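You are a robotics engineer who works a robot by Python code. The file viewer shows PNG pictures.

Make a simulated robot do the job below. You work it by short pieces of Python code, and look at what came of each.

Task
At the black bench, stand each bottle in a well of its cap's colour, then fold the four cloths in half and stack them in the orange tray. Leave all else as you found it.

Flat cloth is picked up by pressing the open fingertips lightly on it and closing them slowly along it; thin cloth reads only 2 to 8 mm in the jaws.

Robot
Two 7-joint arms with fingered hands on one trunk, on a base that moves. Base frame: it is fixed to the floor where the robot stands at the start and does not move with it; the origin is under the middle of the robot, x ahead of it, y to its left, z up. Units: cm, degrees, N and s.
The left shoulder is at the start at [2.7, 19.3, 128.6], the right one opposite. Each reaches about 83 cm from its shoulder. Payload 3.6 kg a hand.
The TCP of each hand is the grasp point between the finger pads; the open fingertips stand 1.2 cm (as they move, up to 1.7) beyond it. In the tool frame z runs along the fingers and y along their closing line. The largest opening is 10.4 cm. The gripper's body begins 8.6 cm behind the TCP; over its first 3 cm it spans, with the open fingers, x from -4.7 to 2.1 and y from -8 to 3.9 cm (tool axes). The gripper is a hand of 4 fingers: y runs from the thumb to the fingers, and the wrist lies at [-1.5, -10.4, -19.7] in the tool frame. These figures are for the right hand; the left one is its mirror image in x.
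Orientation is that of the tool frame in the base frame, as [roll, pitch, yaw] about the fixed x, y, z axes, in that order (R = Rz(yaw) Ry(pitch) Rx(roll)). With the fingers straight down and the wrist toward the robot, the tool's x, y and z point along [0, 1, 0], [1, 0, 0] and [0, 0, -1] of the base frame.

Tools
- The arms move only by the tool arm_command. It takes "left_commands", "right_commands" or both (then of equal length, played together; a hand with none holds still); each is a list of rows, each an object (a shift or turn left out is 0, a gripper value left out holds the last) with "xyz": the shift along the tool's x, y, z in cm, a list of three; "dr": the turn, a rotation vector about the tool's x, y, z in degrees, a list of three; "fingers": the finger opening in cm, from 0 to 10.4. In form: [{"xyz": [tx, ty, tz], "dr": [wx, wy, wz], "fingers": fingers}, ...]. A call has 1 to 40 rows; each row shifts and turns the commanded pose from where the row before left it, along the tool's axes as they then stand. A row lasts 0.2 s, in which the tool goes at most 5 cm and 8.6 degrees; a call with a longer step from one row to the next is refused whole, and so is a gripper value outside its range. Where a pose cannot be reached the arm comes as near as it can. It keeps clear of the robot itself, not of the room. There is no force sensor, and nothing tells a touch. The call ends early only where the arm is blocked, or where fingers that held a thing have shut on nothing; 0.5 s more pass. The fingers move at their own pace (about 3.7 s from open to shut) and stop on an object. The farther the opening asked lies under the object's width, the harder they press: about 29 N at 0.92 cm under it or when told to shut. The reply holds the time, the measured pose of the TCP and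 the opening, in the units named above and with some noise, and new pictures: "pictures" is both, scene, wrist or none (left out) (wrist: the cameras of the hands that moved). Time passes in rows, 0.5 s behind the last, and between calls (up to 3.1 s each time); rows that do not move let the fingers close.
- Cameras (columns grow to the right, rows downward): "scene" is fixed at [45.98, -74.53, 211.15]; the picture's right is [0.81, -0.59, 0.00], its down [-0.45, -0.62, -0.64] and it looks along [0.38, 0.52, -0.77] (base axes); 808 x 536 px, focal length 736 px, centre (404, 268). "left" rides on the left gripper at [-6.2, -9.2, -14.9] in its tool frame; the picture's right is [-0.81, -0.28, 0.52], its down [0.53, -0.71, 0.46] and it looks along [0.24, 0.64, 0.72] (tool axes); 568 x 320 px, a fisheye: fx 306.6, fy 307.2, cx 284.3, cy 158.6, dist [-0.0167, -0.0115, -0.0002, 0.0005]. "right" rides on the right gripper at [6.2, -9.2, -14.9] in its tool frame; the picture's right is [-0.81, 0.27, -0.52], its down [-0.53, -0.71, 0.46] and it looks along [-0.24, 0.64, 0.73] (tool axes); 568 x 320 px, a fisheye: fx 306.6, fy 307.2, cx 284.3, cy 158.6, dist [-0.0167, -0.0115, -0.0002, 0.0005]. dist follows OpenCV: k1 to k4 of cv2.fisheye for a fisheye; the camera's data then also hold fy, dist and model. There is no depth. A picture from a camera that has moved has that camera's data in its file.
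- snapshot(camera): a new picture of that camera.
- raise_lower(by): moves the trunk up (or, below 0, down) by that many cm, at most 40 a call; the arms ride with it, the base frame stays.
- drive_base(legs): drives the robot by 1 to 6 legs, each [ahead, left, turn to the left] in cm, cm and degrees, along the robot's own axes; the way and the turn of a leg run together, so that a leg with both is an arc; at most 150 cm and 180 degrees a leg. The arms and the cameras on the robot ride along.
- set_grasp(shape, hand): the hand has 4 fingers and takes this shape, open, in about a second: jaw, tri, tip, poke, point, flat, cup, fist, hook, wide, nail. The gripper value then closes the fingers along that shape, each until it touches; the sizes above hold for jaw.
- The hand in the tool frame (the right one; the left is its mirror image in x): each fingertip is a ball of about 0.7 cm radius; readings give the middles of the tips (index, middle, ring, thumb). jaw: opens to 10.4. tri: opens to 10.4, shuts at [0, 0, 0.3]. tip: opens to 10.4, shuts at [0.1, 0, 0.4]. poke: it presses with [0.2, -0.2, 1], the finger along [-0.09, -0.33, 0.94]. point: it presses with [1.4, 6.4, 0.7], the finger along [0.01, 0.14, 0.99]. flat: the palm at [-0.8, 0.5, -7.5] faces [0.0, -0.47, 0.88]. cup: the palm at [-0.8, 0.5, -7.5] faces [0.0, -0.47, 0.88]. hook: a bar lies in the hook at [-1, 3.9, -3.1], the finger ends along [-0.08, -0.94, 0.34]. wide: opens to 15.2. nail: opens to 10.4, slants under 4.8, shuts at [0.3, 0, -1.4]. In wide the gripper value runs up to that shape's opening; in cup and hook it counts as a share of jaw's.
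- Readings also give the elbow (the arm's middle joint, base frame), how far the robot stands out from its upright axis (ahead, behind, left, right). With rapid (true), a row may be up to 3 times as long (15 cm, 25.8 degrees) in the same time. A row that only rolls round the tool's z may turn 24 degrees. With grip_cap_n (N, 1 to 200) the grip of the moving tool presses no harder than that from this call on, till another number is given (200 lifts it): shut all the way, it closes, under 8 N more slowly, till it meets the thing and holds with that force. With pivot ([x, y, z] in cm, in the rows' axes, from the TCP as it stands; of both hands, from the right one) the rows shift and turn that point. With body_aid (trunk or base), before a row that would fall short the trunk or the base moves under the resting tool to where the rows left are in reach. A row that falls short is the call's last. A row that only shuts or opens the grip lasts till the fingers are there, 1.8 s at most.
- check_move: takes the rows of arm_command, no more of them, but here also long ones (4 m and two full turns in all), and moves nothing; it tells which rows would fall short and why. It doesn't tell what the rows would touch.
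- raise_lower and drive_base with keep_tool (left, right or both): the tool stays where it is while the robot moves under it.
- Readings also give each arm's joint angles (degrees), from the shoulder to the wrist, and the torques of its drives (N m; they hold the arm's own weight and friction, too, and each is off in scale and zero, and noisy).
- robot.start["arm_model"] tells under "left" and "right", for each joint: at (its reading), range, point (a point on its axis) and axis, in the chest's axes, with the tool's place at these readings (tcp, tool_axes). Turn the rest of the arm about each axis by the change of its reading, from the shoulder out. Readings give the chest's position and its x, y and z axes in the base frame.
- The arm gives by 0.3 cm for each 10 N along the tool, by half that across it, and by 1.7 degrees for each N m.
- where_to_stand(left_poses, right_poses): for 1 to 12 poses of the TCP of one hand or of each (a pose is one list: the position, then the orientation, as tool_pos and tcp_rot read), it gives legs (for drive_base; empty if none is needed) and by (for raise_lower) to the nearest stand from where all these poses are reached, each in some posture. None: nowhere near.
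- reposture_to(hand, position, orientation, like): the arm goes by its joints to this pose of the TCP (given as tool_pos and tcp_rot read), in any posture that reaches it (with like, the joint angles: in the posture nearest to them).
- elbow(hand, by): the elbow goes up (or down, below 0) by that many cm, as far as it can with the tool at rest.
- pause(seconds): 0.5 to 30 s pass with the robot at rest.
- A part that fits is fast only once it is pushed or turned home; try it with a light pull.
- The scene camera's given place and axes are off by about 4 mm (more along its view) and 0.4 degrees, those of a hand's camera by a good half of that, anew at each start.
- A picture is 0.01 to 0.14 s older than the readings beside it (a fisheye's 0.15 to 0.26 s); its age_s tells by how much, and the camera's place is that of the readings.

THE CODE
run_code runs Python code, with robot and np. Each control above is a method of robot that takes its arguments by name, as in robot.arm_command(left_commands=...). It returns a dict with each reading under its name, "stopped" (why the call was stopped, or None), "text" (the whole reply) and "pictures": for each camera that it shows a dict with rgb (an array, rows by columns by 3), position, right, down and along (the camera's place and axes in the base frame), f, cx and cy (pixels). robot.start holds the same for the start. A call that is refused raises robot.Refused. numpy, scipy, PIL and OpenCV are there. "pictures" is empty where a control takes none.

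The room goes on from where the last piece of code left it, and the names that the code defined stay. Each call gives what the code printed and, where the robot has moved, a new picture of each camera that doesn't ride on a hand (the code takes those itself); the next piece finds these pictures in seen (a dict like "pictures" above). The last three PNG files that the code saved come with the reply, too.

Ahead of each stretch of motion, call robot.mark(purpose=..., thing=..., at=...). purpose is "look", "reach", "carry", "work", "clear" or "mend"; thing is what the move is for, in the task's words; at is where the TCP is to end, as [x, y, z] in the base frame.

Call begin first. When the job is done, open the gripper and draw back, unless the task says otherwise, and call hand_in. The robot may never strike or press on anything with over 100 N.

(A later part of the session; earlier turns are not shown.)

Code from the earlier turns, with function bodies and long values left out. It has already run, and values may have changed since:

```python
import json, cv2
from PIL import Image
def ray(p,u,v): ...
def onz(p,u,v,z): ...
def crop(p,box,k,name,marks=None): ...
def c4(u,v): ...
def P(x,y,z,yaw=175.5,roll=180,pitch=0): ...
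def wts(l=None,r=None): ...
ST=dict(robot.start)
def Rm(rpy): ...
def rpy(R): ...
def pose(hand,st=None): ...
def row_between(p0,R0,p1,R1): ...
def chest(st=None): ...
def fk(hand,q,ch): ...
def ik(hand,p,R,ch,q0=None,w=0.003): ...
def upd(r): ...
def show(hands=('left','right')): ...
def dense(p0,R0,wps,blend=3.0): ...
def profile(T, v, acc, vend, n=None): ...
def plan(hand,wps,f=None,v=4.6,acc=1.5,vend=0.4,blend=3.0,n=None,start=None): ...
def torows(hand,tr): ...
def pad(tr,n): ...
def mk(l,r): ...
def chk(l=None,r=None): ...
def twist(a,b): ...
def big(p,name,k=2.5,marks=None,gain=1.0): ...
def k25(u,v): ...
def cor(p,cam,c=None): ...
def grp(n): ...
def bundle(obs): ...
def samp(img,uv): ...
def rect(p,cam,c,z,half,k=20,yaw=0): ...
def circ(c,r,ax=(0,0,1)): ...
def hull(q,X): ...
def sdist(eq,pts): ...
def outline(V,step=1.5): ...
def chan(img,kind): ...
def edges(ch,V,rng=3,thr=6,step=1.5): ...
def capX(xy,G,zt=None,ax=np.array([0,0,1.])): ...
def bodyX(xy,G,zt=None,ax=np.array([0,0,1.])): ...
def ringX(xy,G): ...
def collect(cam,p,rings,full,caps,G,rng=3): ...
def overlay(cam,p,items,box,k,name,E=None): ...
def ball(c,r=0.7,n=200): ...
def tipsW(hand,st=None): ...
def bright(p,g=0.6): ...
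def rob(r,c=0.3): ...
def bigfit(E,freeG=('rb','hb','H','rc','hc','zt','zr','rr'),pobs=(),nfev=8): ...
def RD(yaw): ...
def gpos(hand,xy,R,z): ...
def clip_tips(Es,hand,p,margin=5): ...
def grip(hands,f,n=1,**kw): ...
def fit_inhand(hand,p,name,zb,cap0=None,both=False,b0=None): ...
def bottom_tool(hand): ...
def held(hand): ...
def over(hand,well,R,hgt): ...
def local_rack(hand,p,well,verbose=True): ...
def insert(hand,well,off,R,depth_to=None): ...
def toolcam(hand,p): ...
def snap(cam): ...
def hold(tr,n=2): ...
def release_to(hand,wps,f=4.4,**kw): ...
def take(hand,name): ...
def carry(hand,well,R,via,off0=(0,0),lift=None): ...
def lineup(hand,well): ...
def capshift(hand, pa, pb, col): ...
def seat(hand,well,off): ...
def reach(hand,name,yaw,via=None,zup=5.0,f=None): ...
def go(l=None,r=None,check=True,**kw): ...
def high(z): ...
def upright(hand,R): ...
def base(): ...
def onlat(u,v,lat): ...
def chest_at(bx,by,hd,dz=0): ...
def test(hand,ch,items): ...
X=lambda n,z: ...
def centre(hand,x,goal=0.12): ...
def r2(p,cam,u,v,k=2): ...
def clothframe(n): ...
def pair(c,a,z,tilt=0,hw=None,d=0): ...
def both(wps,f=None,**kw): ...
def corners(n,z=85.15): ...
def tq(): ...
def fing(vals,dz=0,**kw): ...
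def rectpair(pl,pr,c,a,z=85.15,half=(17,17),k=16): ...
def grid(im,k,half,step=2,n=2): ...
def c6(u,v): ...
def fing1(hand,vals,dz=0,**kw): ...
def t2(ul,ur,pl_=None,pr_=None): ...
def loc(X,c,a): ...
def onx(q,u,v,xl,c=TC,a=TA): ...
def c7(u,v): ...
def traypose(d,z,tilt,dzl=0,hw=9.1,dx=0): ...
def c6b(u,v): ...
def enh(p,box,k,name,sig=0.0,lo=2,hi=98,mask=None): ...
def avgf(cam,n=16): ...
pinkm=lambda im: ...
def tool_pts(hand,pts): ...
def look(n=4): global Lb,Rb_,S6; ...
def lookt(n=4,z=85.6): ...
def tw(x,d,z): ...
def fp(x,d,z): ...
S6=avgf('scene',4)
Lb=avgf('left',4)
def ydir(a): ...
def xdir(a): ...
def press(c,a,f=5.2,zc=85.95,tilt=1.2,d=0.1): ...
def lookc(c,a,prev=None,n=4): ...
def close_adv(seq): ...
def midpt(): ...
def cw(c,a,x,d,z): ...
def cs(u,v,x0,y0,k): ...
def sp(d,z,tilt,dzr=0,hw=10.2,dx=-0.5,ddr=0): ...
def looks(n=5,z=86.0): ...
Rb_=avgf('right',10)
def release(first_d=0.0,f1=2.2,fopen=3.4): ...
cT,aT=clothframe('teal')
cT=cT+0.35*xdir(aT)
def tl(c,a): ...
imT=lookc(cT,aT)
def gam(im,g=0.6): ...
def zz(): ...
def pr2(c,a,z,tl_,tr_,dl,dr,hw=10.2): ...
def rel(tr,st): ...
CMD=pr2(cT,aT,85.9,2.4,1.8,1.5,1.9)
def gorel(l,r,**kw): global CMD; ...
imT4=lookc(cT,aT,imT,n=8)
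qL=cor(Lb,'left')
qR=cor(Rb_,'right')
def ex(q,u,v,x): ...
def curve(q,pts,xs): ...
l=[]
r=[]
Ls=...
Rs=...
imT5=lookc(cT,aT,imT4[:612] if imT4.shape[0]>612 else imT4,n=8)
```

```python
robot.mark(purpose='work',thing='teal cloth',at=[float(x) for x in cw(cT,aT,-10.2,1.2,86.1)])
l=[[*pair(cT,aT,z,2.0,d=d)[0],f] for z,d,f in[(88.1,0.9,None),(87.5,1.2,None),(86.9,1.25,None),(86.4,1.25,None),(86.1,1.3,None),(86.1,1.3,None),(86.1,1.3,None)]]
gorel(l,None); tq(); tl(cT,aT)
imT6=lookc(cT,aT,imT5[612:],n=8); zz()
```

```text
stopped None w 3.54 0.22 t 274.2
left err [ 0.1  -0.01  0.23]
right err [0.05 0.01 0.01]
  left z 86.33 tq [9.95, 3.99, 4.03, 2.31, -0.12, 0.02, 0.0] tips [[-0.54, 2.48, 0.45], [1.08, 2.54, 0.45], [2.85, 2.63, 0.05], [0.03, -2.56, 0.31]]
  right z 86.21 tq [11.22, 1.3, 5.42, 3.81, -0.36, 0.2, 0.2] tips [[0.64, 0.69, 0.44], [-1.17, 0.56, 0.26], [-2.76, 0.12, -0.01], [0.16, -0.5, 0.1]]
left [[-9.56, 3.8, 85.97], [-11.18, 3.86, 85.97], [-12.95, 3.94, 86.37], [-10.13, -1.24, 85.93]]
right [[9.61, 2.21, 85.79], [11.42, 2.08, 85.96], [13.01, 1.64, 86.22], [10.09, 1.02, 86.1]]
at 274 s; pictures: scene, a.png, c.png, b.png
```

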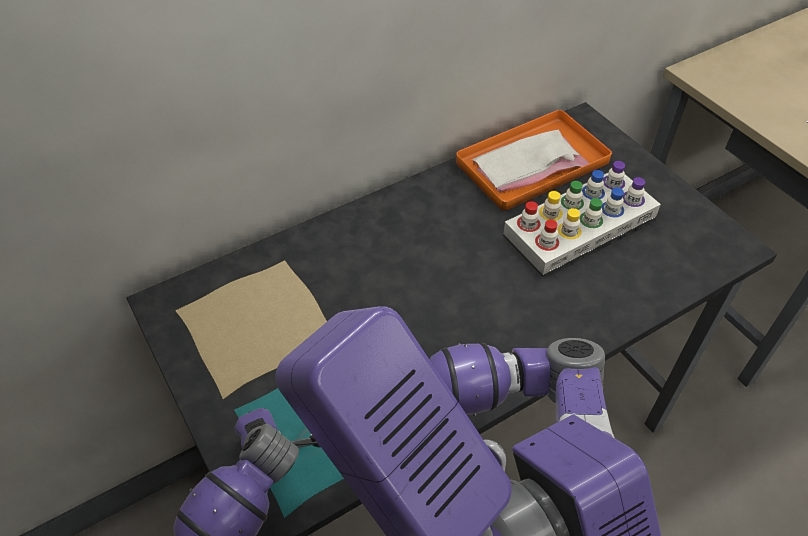

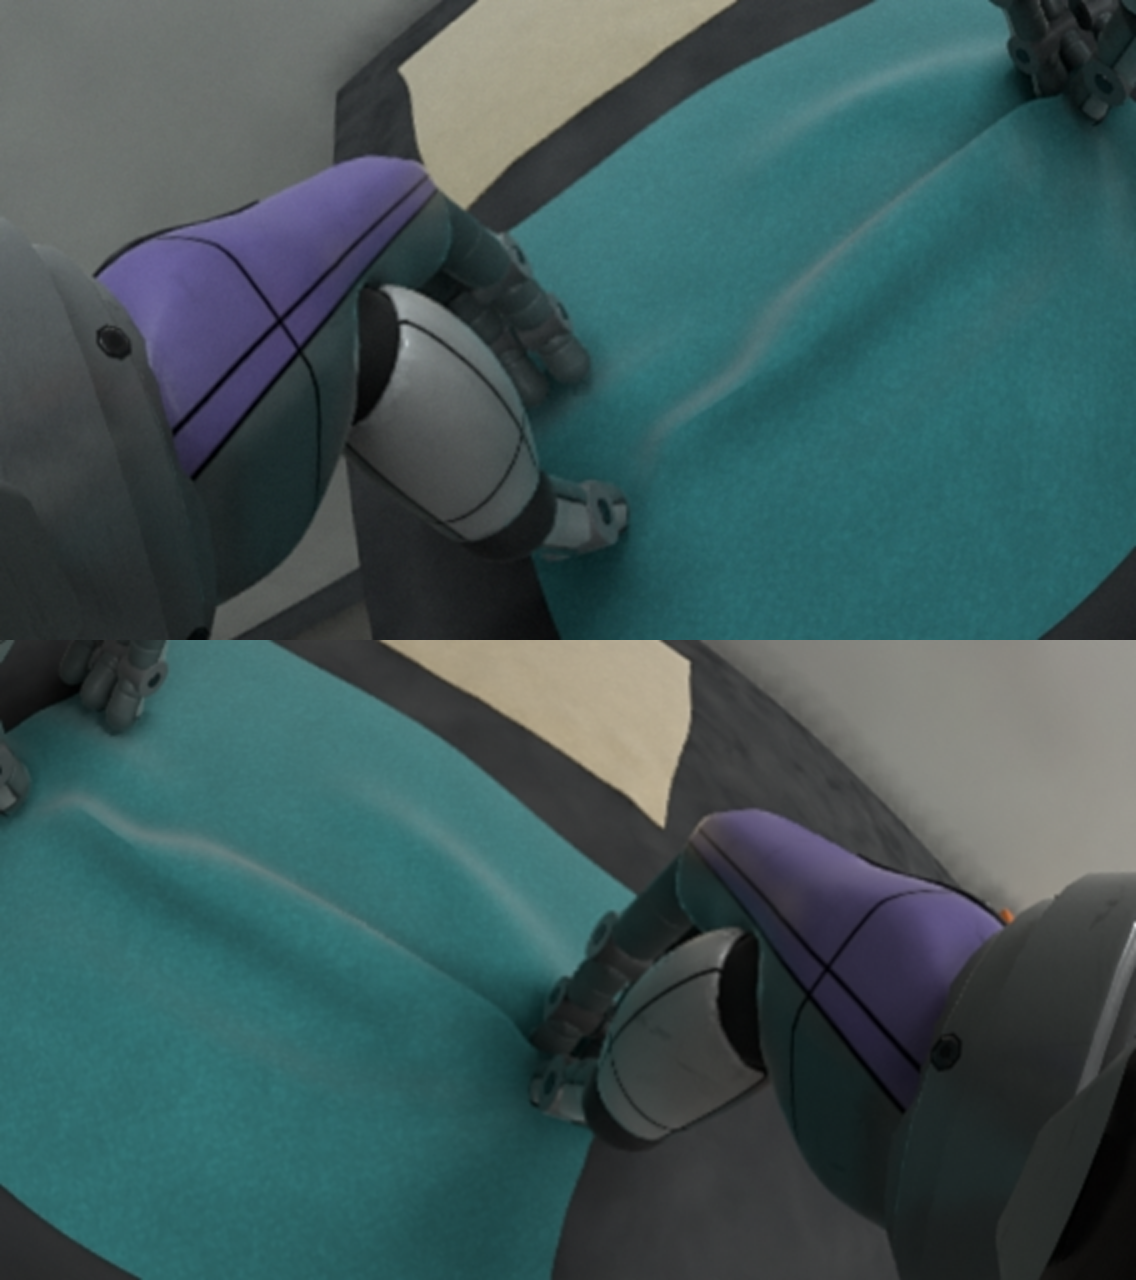

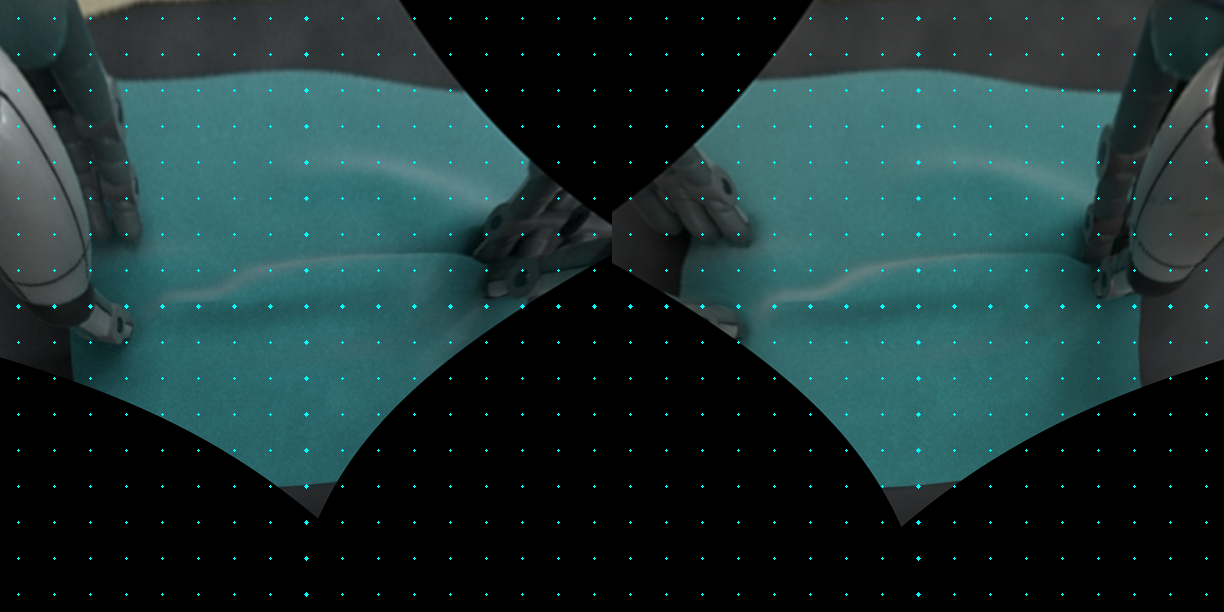

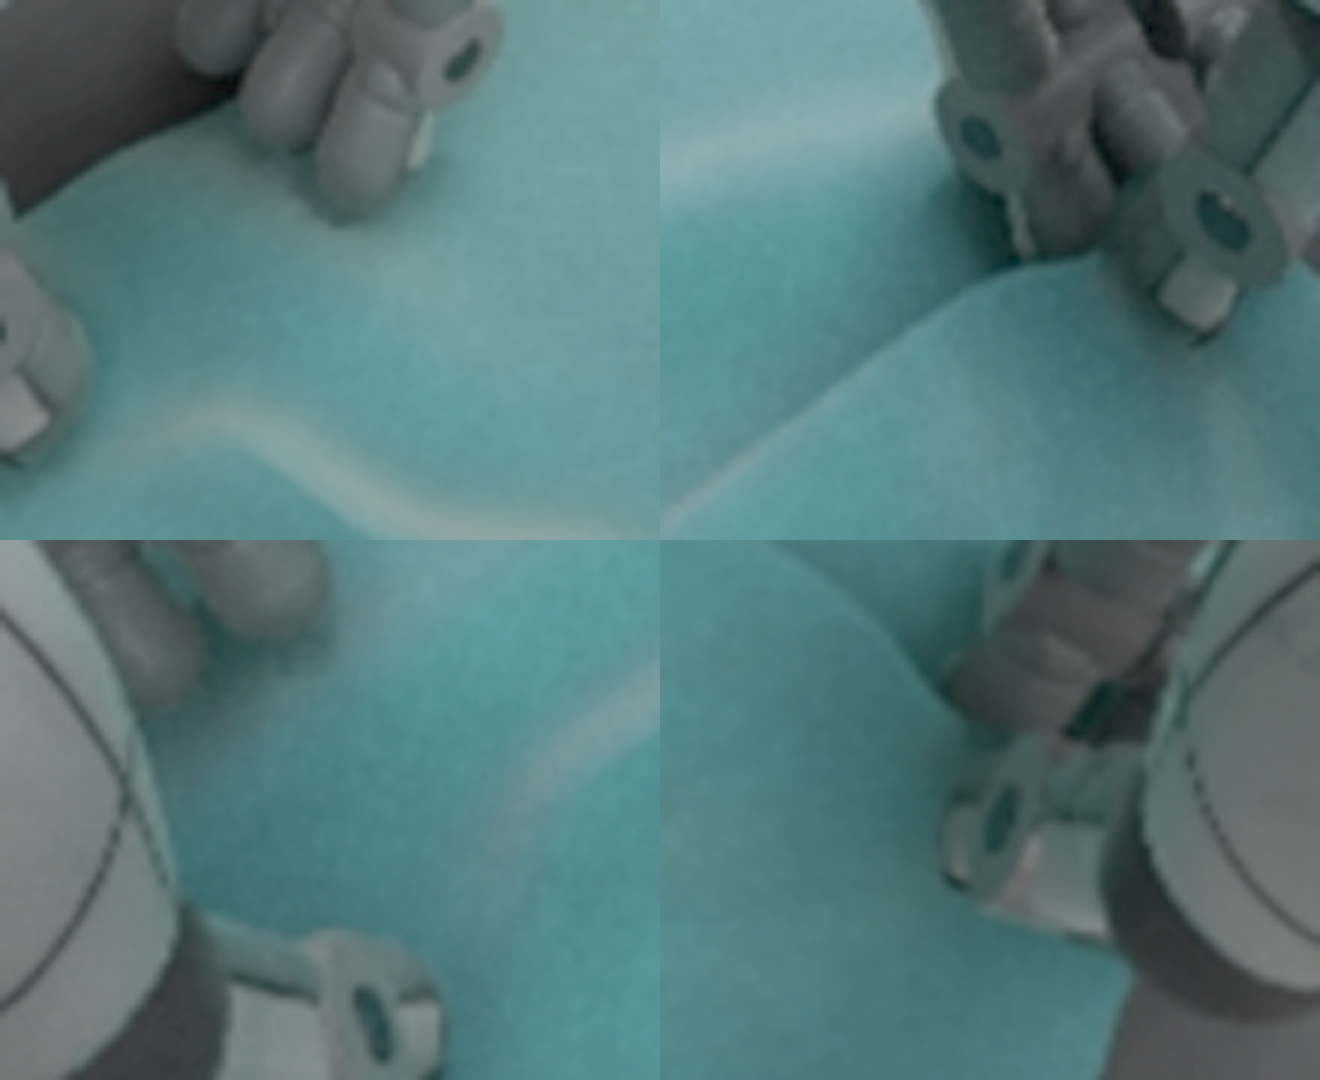

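```python
qL=cor(Lb,'left'); qR=cor(Rb_,'right')
im=Rb_['rgb'].astype(float); g=(im[...,1]-im[...,0])
pts=[]
for u in range(3,42,2):
    col=g[10:60,u]; hi=np.median(col[-8:]); 
    idx=[i for i in range(len(col)-1) if col[i]<hi/2<=col[i+1]]
    if idx:
        i=idx[-1]; v=10+i+(hi/2-col[i])/(col[i+1]-col[i]); pts.append((u,v)); print(u,round(v,1),np.round(onx(qR,u,v,-12.8,cT,aT),2),np.round(loc(onz(qR,u,v,85.15),cT,aT),2))
print('left cam edge',[ex(qL,u,v,-12.85) for u,v in[(534,560),(548,605),(560,638)]])
```

```text
3 43.8 [-12.8    0.34  85.75] [-13.46   0.68  85.15]
5 43.2 [-12.8    0.54  85.66] [-13.35   0.83  85.15]
7 42.6 [-12.8    0.73  85.57] [-13.26   0.98  85.15]
9 41.6 [-12.8    0.93  85.52] [-13.2    1.16  85.15]
11 40.2 [-12.8    1.14  85.51] [-13.19   1.36  85.15]
13 39.1 [-12.8    1.34  85.47] [-13.14   1.54  85.15]
15 38.2 [-12.8    1.55  85.41] [-13.08   1.71  85.15]
17 37.1 [-12.8    1.75  85.38] [-13.04   1.9   85.15]
19 36.4 [-12.8    1.96  85.3 ] [-12.96   2.06  85.15]
21 35.6 [-12.8    2.17  85.23] [-12.89   2.22  85.15]
23 35.1 [-12.8    2.38  85.14] [-12.79   2.37  85.15]
25 35.2 [-12.8    2.58  84.99] [-12.63   2.47  85.15]
27 35.5 [-12.8    2.79  84.82] [-12.46   2.56  85.15]
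29 35.8 [-12.8    3.01  84.65] [-12.29   2.66  85.15]
31 37.0 [-12.8    3.22  84.37] [-12.02   2.68  85.15]
33 37.1 [-12.8    3.44  84.21] [-11.87   2.78  85.15]
35 37.8 [-12.8    3.66  83.99] [-11.66   2.84  85.15]
37 38.2 [-12.8    3.88  83.78] [-11.48   2.92  85.15]
39 39.5 [-12.8    4.11  83.49] [-11.22   2.94  85.15]
41 41.4 [-12.8    4.34  83.13] [-10.91   2.91  85.15]
left cam edge [array([-12.85,  -1.63,  85.5 ]), array([-12.85,  -3.11,  85.41]), array([-12.85,  -4.16,  85.27])]
at 274 s; pictures: none, as the robot has not moved
```

```python
l=[[*pair(cT,aT,z,t,d=d)[0],f] for z,t,d,f in[(86.12,2.1,1.47,3.2),(86.12,2.2,1.64,2.85),(86.12,2.3,1.81,2.5),(86.12,2.4,1.95,2.2),(86.12,2.4,1.95,None),(86.12,2.4,1.95,None)]]
gorel(l,None); tq(); tl(cT,aT)
imT7=lookc(cT,aT,imT6,n=8); zz()
```

```text
stopped None w 2.12 0.22 t 276.0
left err [ 0.07 -0.   -0.02]
right err [0.03 0.01 0.01]
  left z 86.1 tq [10.79, 3.63, 4.99, 3.59, -0.4, 0.09, 0.11] tips [[-0.54, 1.09, 0.21], [1.08, 1.56, 0.27], [2.8, 1.49, 0.07], [-0.13, -1.19, -0.02]]
  right z 86.21 tq [11.29, 2.07, 5.57, 3.22, -0.75, 0.29, 0.2] tips [[0.64, 0.69, 0.44], [-1.17, 0.56, 0.26], [-2.76, 0.12, -0.01], [0.16, -0.5, 0.1]]
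left [[-9.59, 3.05, 85.93], [-11.21, 3.53, 85.89], [-12.93, 3.45, 86.08], [-10.0, 0.77, 86.08]]
right [[9.59, 2.21, 85.79], [11.4, 2.08, 85.96], [12.99, 1.64, 86.22], [10.07, 1.01, 86.1]]
at 276 s; pictures: scene, a.png, c.png, b.png
```

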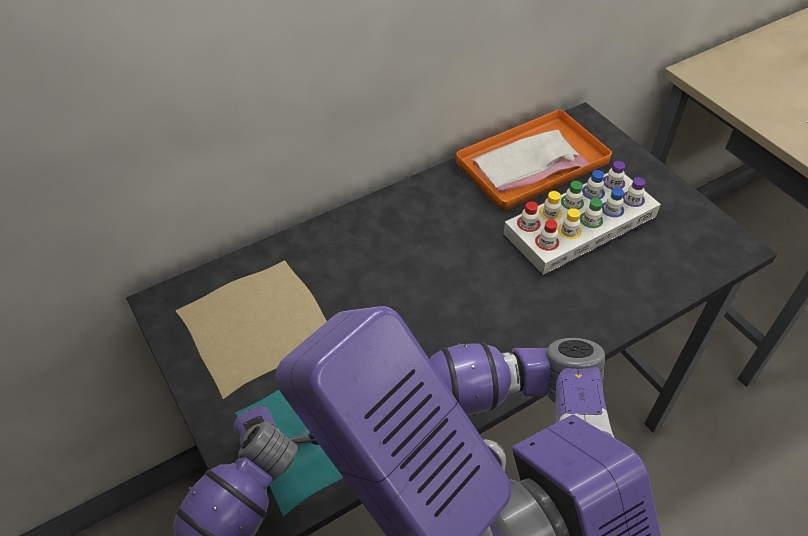

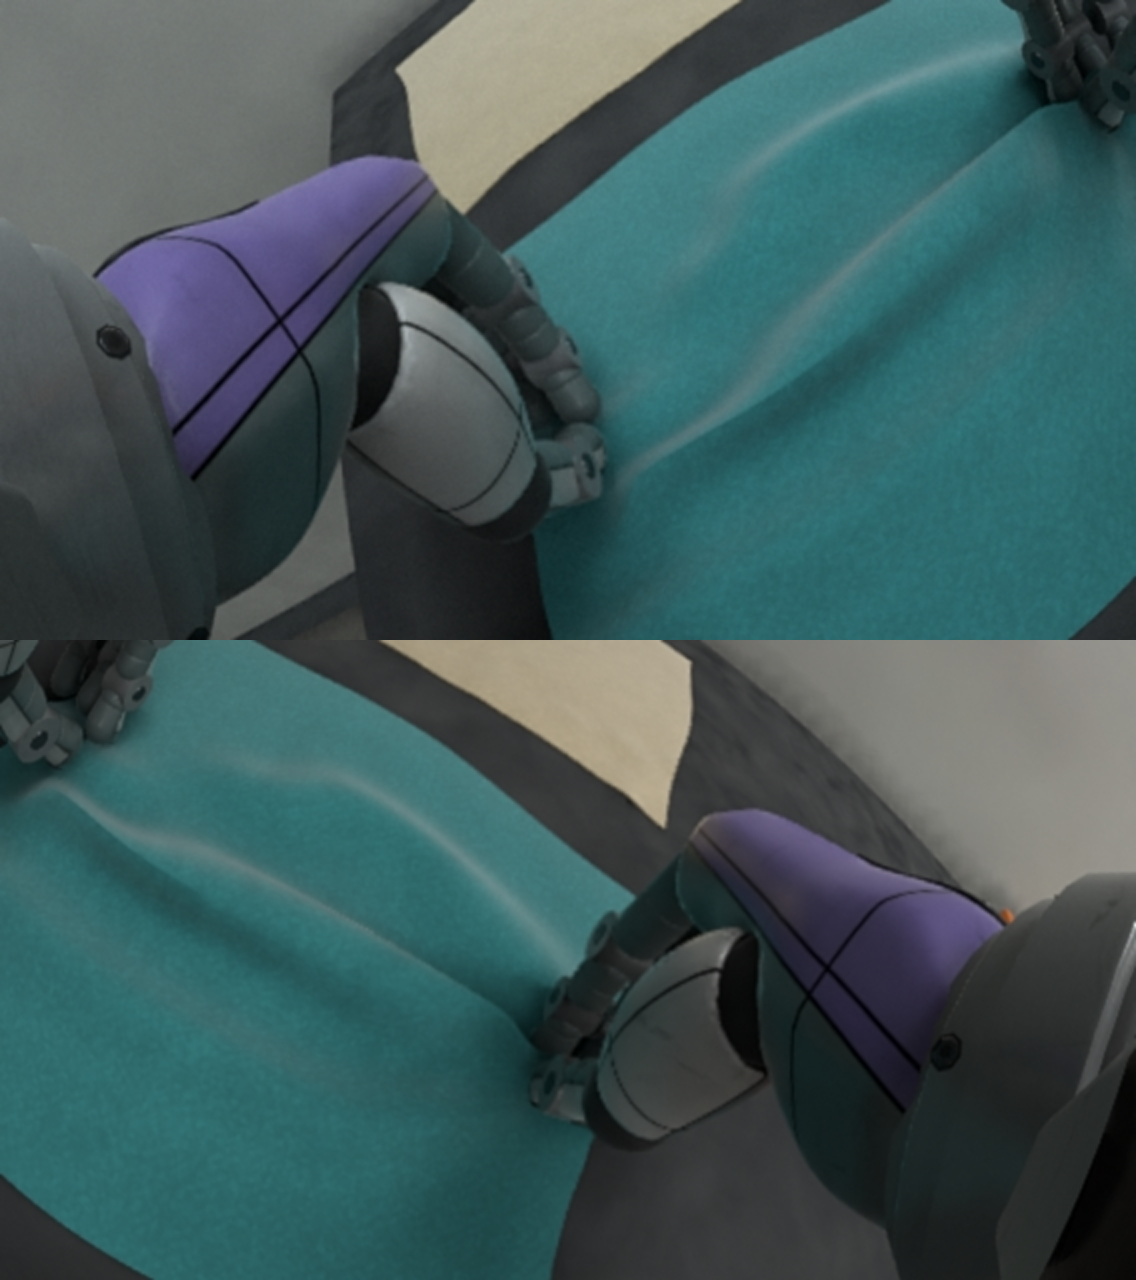

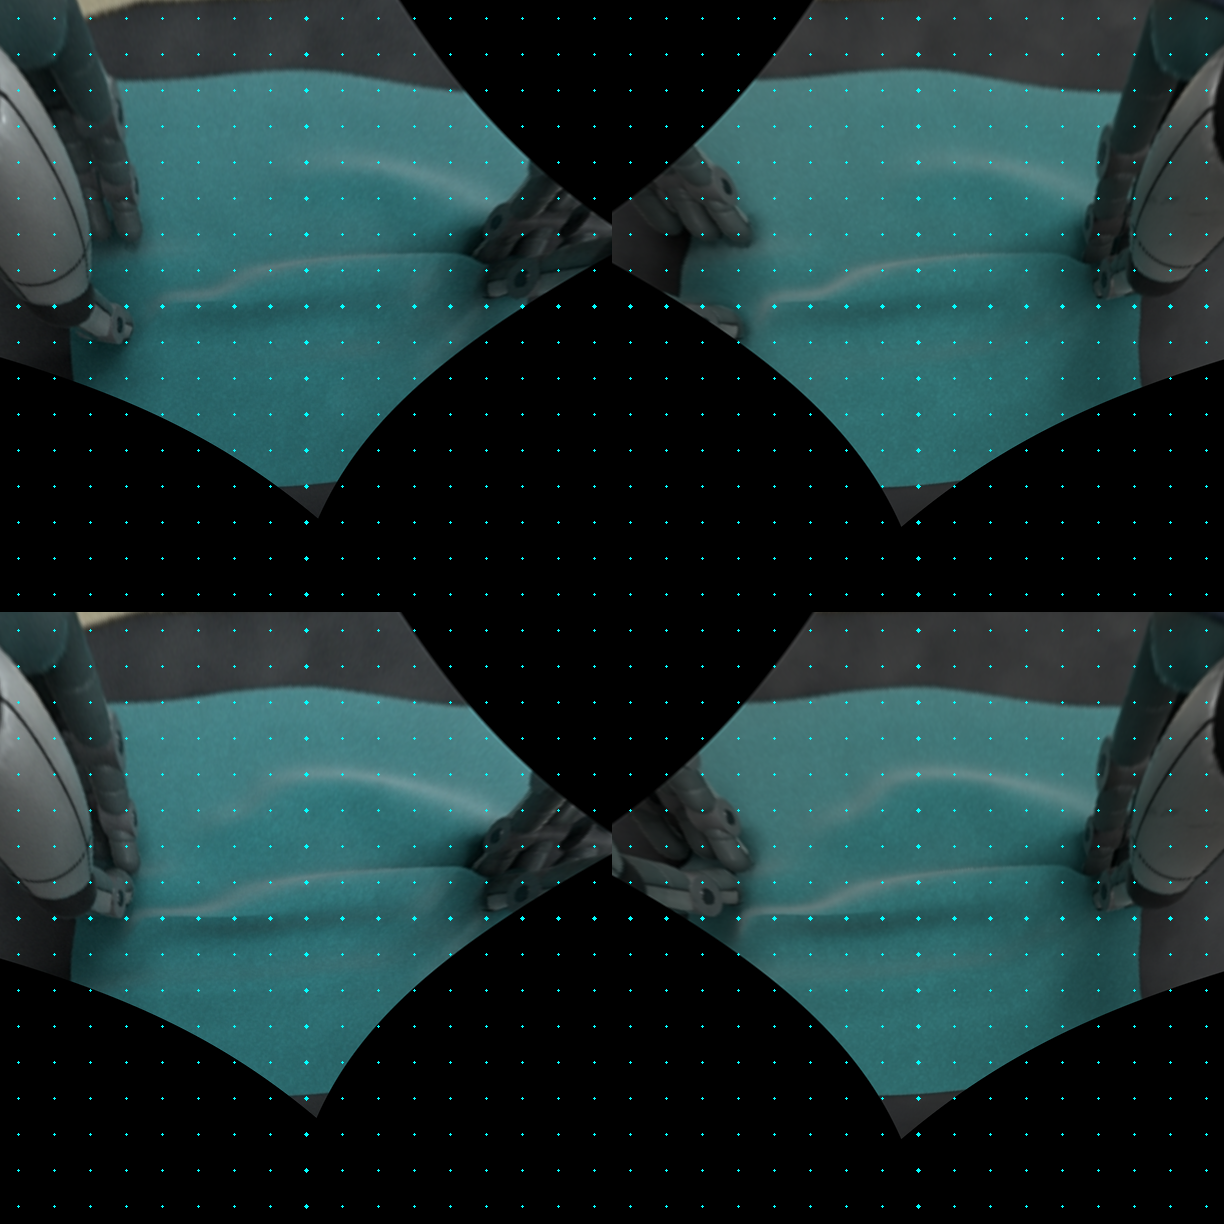

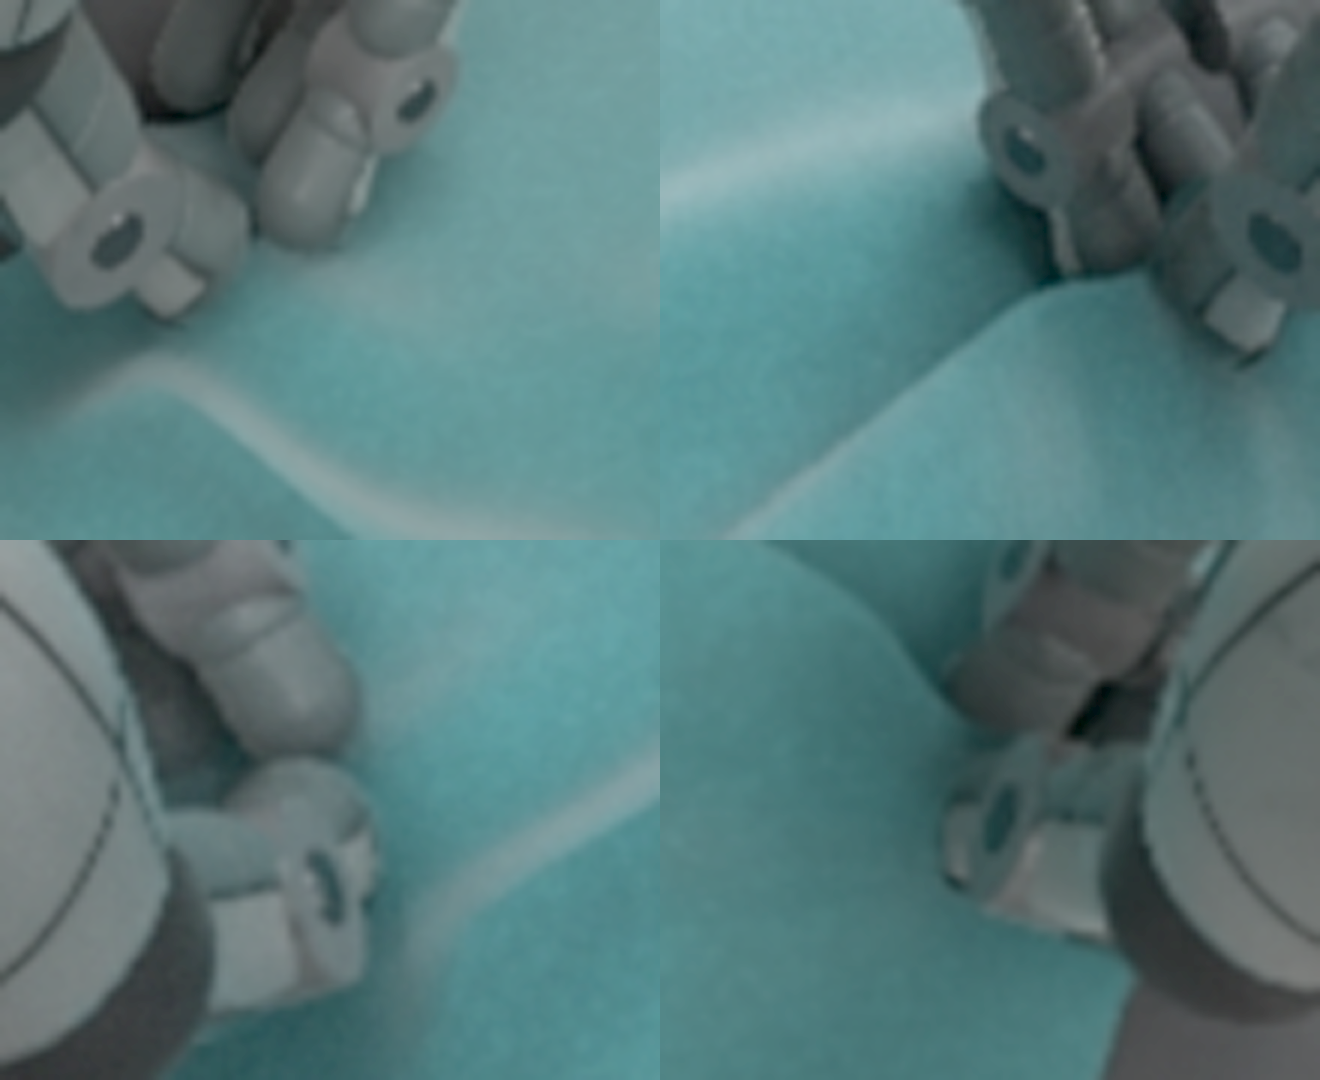

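```python
robot.mark(purpose='mend',thing='teal cloth',at=[float(x) for x in cw(cT,aT,-7.3,1.4,86.4)])
def Lp_(x,d,z,t): return pair(cT+ (x+10.2)*xdir(aT),aT,z,t,d=d)[0]
seq=[(-10.2,1.95,86.15,2.4,3.4),(-10.2,1.95,86.8,2.6,None),(-9.9,1.8,87.9,3,None),(-8.9,1.5,88.6,3.5,None),(-7.8,1.3,88.5,4,None),(-7.3,1.3,87.8,4,None),(-7.3,1.3,87.0,4,None),(-7.3,1.35,86.5,4,None),(-7.3,1.35,86.42,4,None),(-7.3,1.35,86.42,4,None)]
l=[[*Lp_(x,d,z,t),f] for x,d,z,t,f in seq]
print(robot.check_move(left_commands=rel(l,CMD[0]))['text'][:200])
gorel(l,None); tq(); tl(cT,aT)
imT8=lookc(cT,aT,imT7[612:],n=8); zz()
```

```text
every row is in reach
left fingertips at the last pose, as now bent (base frame): [[67.0, -9.2, 86.1], [65.4, -8.4, 86.2], [63.7, -8.5, 86.4], [66.2, -11.4, 86.2]]
stopped None w 3.38 0.23 t 278.9
left err [ 0.03 -0.06  0.  ]
right err [0.03 0.01 0.01]
  left z 86.42 tq [11.29, 2.6, 5.16, 3.69, -0.4, 0.16, 0.08] tips [[-0.68, 2.37, 0.44], [1.07, 2.32, 0.38], [2.73, 2.47, 0.01], [0.06, -2.48, 0.26]]
  right z 86.21 tq [11.74, 2.08, 5.9, 3.66, -0.58, 0.2, 0.18] tips [[0.64, 0.69, 0.44], [-1.17, 0.56, 0.26], [-2.76, 0.12, -0.01], [0.16, -0.5, 0.1]]
left [[-6.58, 3.69, 86.14], [-8.33, 3.63, 86.2], [-9.99, 3.75, 86.57], [-7.32, -1.17, 85.99]]
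right [[9.59, 2.21, 85.79], [11.4, 2.08, 85.96], [12.99, 1.64, 86.22], [10.07, 1.01, 86.1]]
at 279 s; pictures: scene, a.png, c.png, b.png
```

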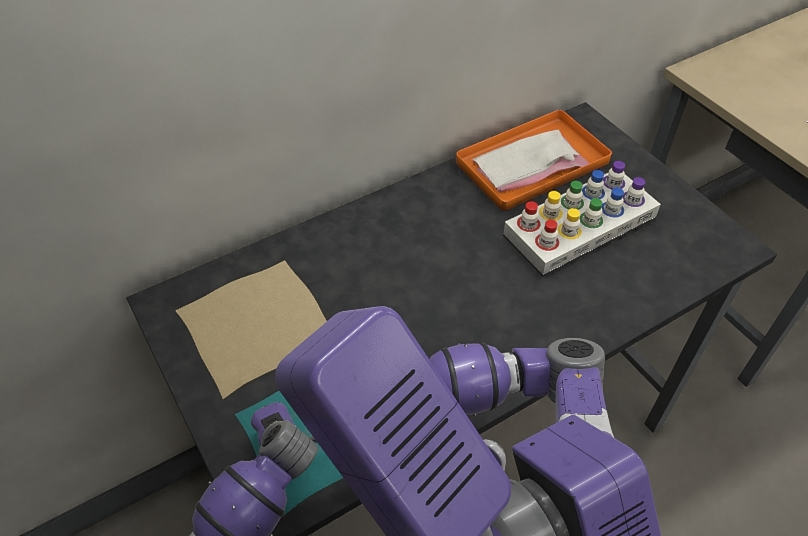

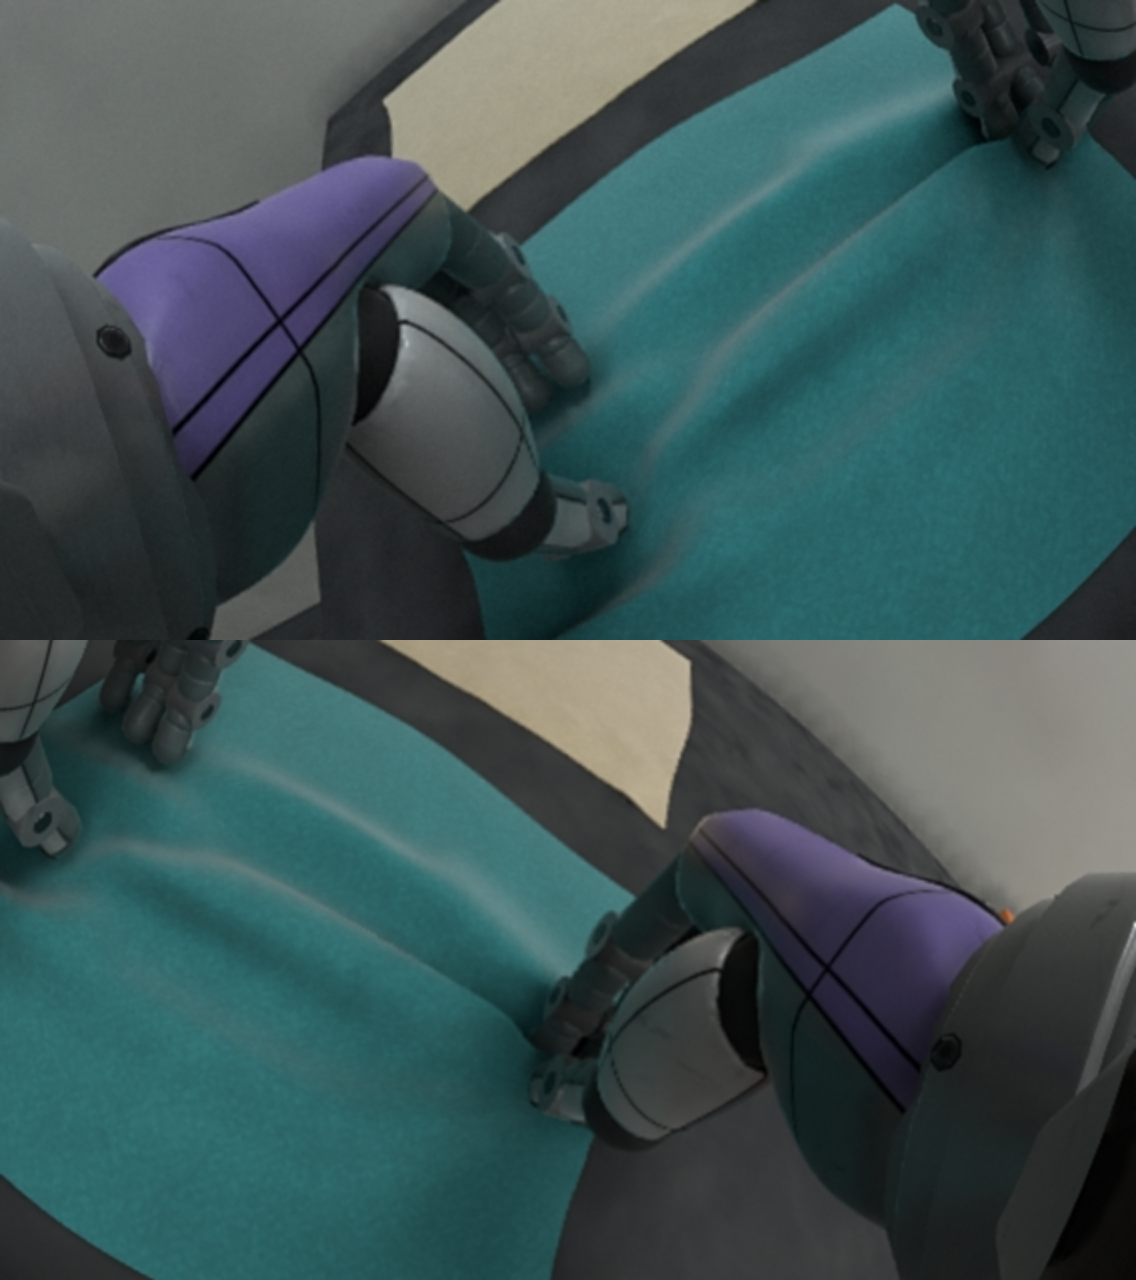

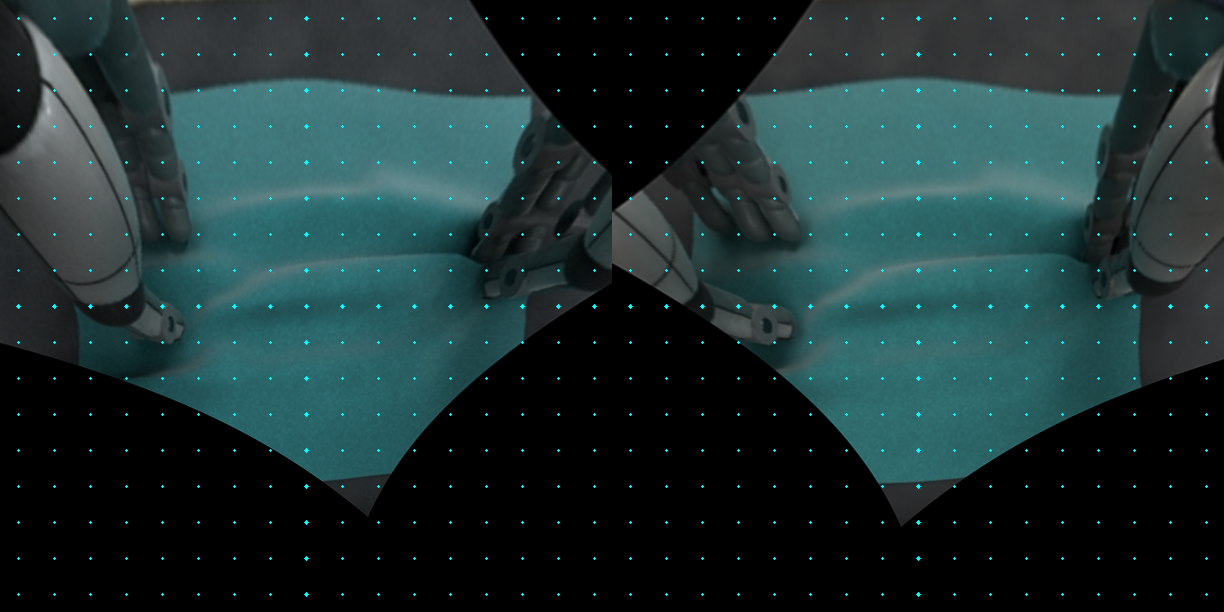

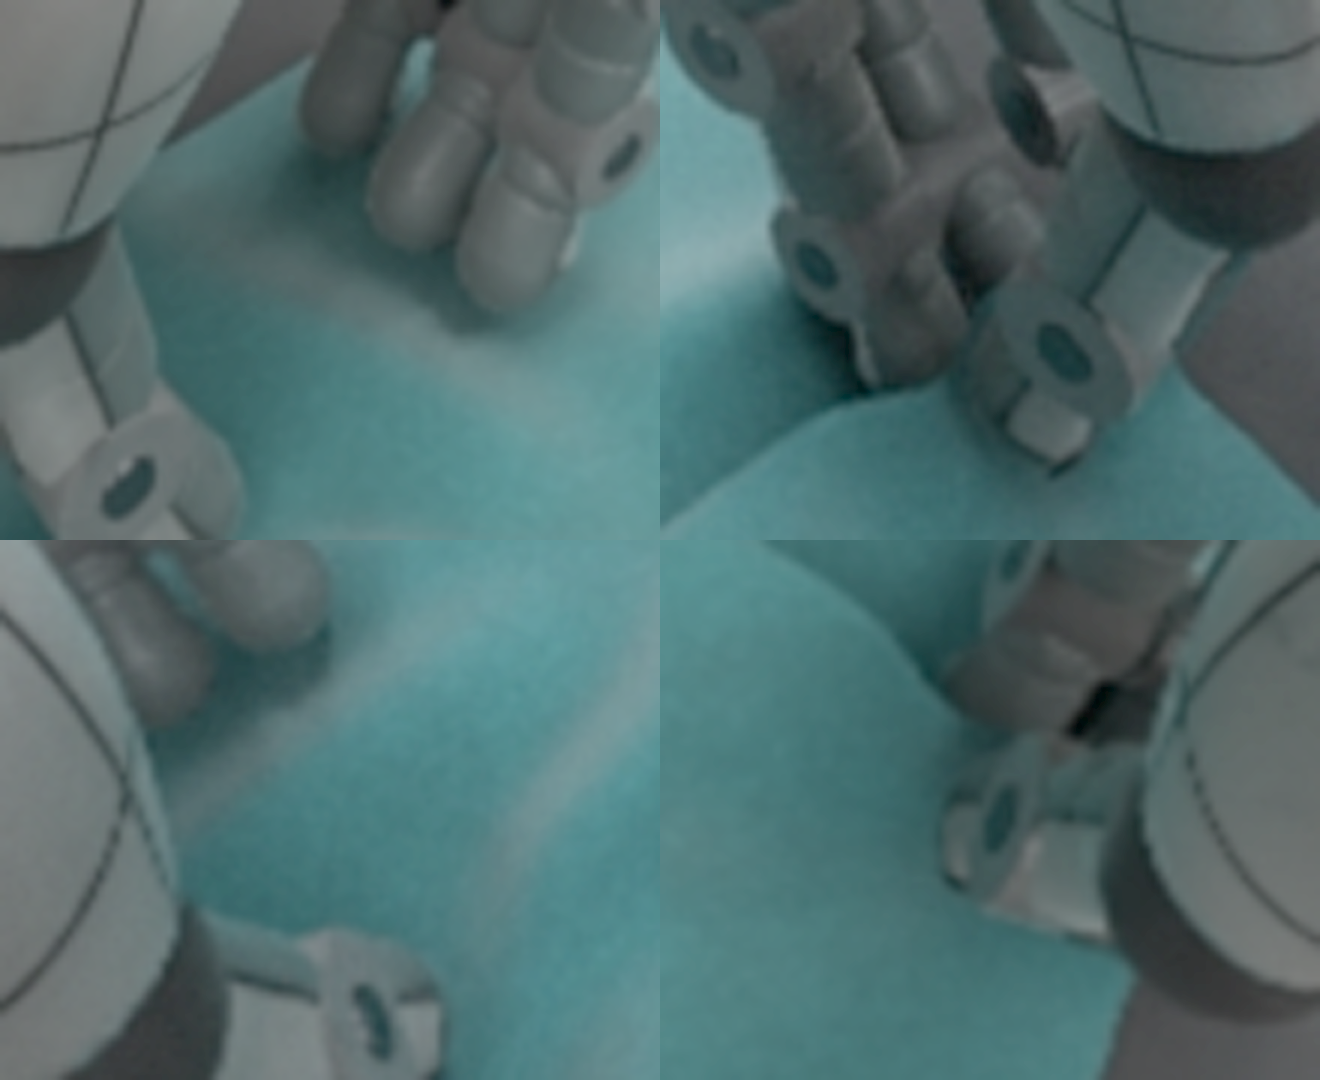

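```python
def hp(im):
    im=im.copy(); m=((im[...,1]>200)&(im[...,2]>200)&(im[...,0]<60)).astype(np.uint8)
    im=cv2.inpaint(im,m,2,cv2.INPAINT_TELEA); g=im[...,1].astype(np.float32)+im[...,2]
    a=cv2.GaussianBlur(g,(0,0),0.8); b=cv2.GaussianBlur(g,(0,0),4); return (a-b)/(b+5)
look(20); cur=rectpair(Lb,Rb_,cT,aT,k=18)
H0=hp(imT[:612]); H1=hp(cur)
def match(H0,H1,x,d,side,s=1.1,sr=3.2):
    k=18; cx=int(round(306+x*k))+612*side; cy=int(round(306-d*k)); h=int(s*k); hx=int(1.3*k); R=int(sr*k); Rx=int(1.3*k)
    T=H0[cy-h//1:cy+h//1+1,cx-hx:cx+hx+1]; I=H1[cy-h-R:cy+h+R+1,cx-hx-Rx:cx+hx+Rx+1]
    c=cv2.matchTemplate(I,T,cv2.TM_CCOEFF_NORMED); iy,ix=np.unravel_index(c.argmax(),c.shape)
    return (ix-Rx)/k,-(iy-R)/k,c.max()
for x in(-7,-5,-3,0,4):
    print('x',x)
    for d in(-7,-5,-3,-1,1,3,5,8,10):
        a=match(H0,H1,x,d,0,s=0.7); b=match(H0,H1,x,d,1,s=0.7); print('  d',d,np.round(a,2),np.round(b,2))
Image.fromarray(np.clip(128+np.vstack([H0,H1])*3000,0,255).astype(np.uint8)).save('b.png')
```

```text
x -7
  d -7 [-0.56 -1.    1.  ] [0.28 0.89 1.  ]
  d -5 [-1.   -2.39  0.4 ] [0.28 0.89 1.  ]
  d -3 [1.11 2.94 0.2 ] [0.33 1.94 0.26]
  d -1 [-0.61  1.06  0.29] [-0.78 -1.44  0.35]
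  d 1 [ 0.39 -3.17  0.24] [0.11 3.   0.23]
  d 3 [-0.83  2.44  0.35] [0.72 1.5  0.36]
  d 5 [-0.67  0.33  0.32] [-1.28  0.67  0.35]
  d 8 [-0.78 -2.78  0.3 ] [-0.5  -2.17  0.34]
  d 10 [-1.28  1.33  0.29] [ 0.   -0.78  0.81]
x -5
  d -7 [0.22 1.94 0.42] [-1.17 -2.94  1.  ]
  d -5 [0.11 1.83 0.59] [-0.22  1.83  0.46]
  d -3 [0.   1.44 0.27] [0.39 1.5  0.24]
  d -1 [ 0.78 -0.5   0.3 ] [-0.44  1.11  0.24]
  d 1 [0.   0.28 0.44] [-0.17  0.33  0.27]
  d 3 [-0.11 -0.06  0.37] [-0.17 -0.17  0.28]
  d 5 [ 1.28 -1.44  0.39] [ 1.17 -1.44  0.29]
  d 8 [ 0.   -0.72  0.62] [ 0.   -0.67  0.81]
  d 10 [ 0.   -0.78  0.75] [-0.06 -0.72  0.87]
x -3
  d -7 [0.22 1.94 0.67] [0.17 2.   0.55]
  d -5 [0.11 1.83 0.58] [-0.11  1.89  0.66]
  d -3 [0.   1.61 0.52] [-0.06  1.67  0.46]
  d -1 [-0.11  1.39  0.39] [-0.5   1.33  0.33]
  d 1 [-1.06  2.28  0.25] [-1.17  2.22  0.28]
  d 3 [-0.06 -0.06  0.73] [-0.17  0.    0.75]
  d 5 [-0.17  0.22  0.39] [ 0.06 -2.    0.37]
  d 8 [-0.06 -0.67  0.55] [ 0.   -0.61  0.72]
  d 10 [-0.06 -0.67  0.56] [-0.06 -0.67  0.79]
x 0
  d -7 [0.22 2.17 0.71] [0.17 2.22 0.61]
  d -5 [0.22 2.17 0.29] [-0.06  2.17  0.3 ]
  d -3 [0.06 1.78 0.75] [0.   1.78 0.75]
  d -1 [0.17 1.67 0.39] [-0.33  1.61  0.36]
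  d 1 [-0.06 -2.56  0.26] [-0.11 -2.56  0.39]
  d 3 [-0.06  0.    0.46] [-0.61  0.5   0.41]
  d 5 [-0.06  0.44  0.59] [-0.33  0.44  0.57]
  d 8 [-0.06 -0.61  0.65] [-0.06 -0.56  0.71]
  d 10 [ 0.   -0.67  0.66] [-0.06 -0.61  0.85]
x 4
  d -7 [ 1.28 -1.11  0.91] [0.17 2.56 0.69]
  d -5 [ 0.28 -2.28  0.72] [0.11 2.44 0.44]
  d -3 [0.11 2.   0.46] [0.06 2.   0.62]
  d -1 [0.44 2.   0.46] [0.   1.94 0.48]
  d 1 [-0.78  1.22  0.34] [-0.83  1.22  0.28]
  d 3 [-0.78  2.39  0.27] [ 0.89 -1.39  0.28]
  d 5 [0.17 0.44 0.48] [-0.11  0.44  0.7 ]
  d 8 [-0.06 -0.5   0.29] [-0.11 -0.44  0.47]
  d 10 [-0.06 -0.72  0.65] [-0.11 -0.67  0.8 ]
at 279 s; pictures: a.png, b.png
```

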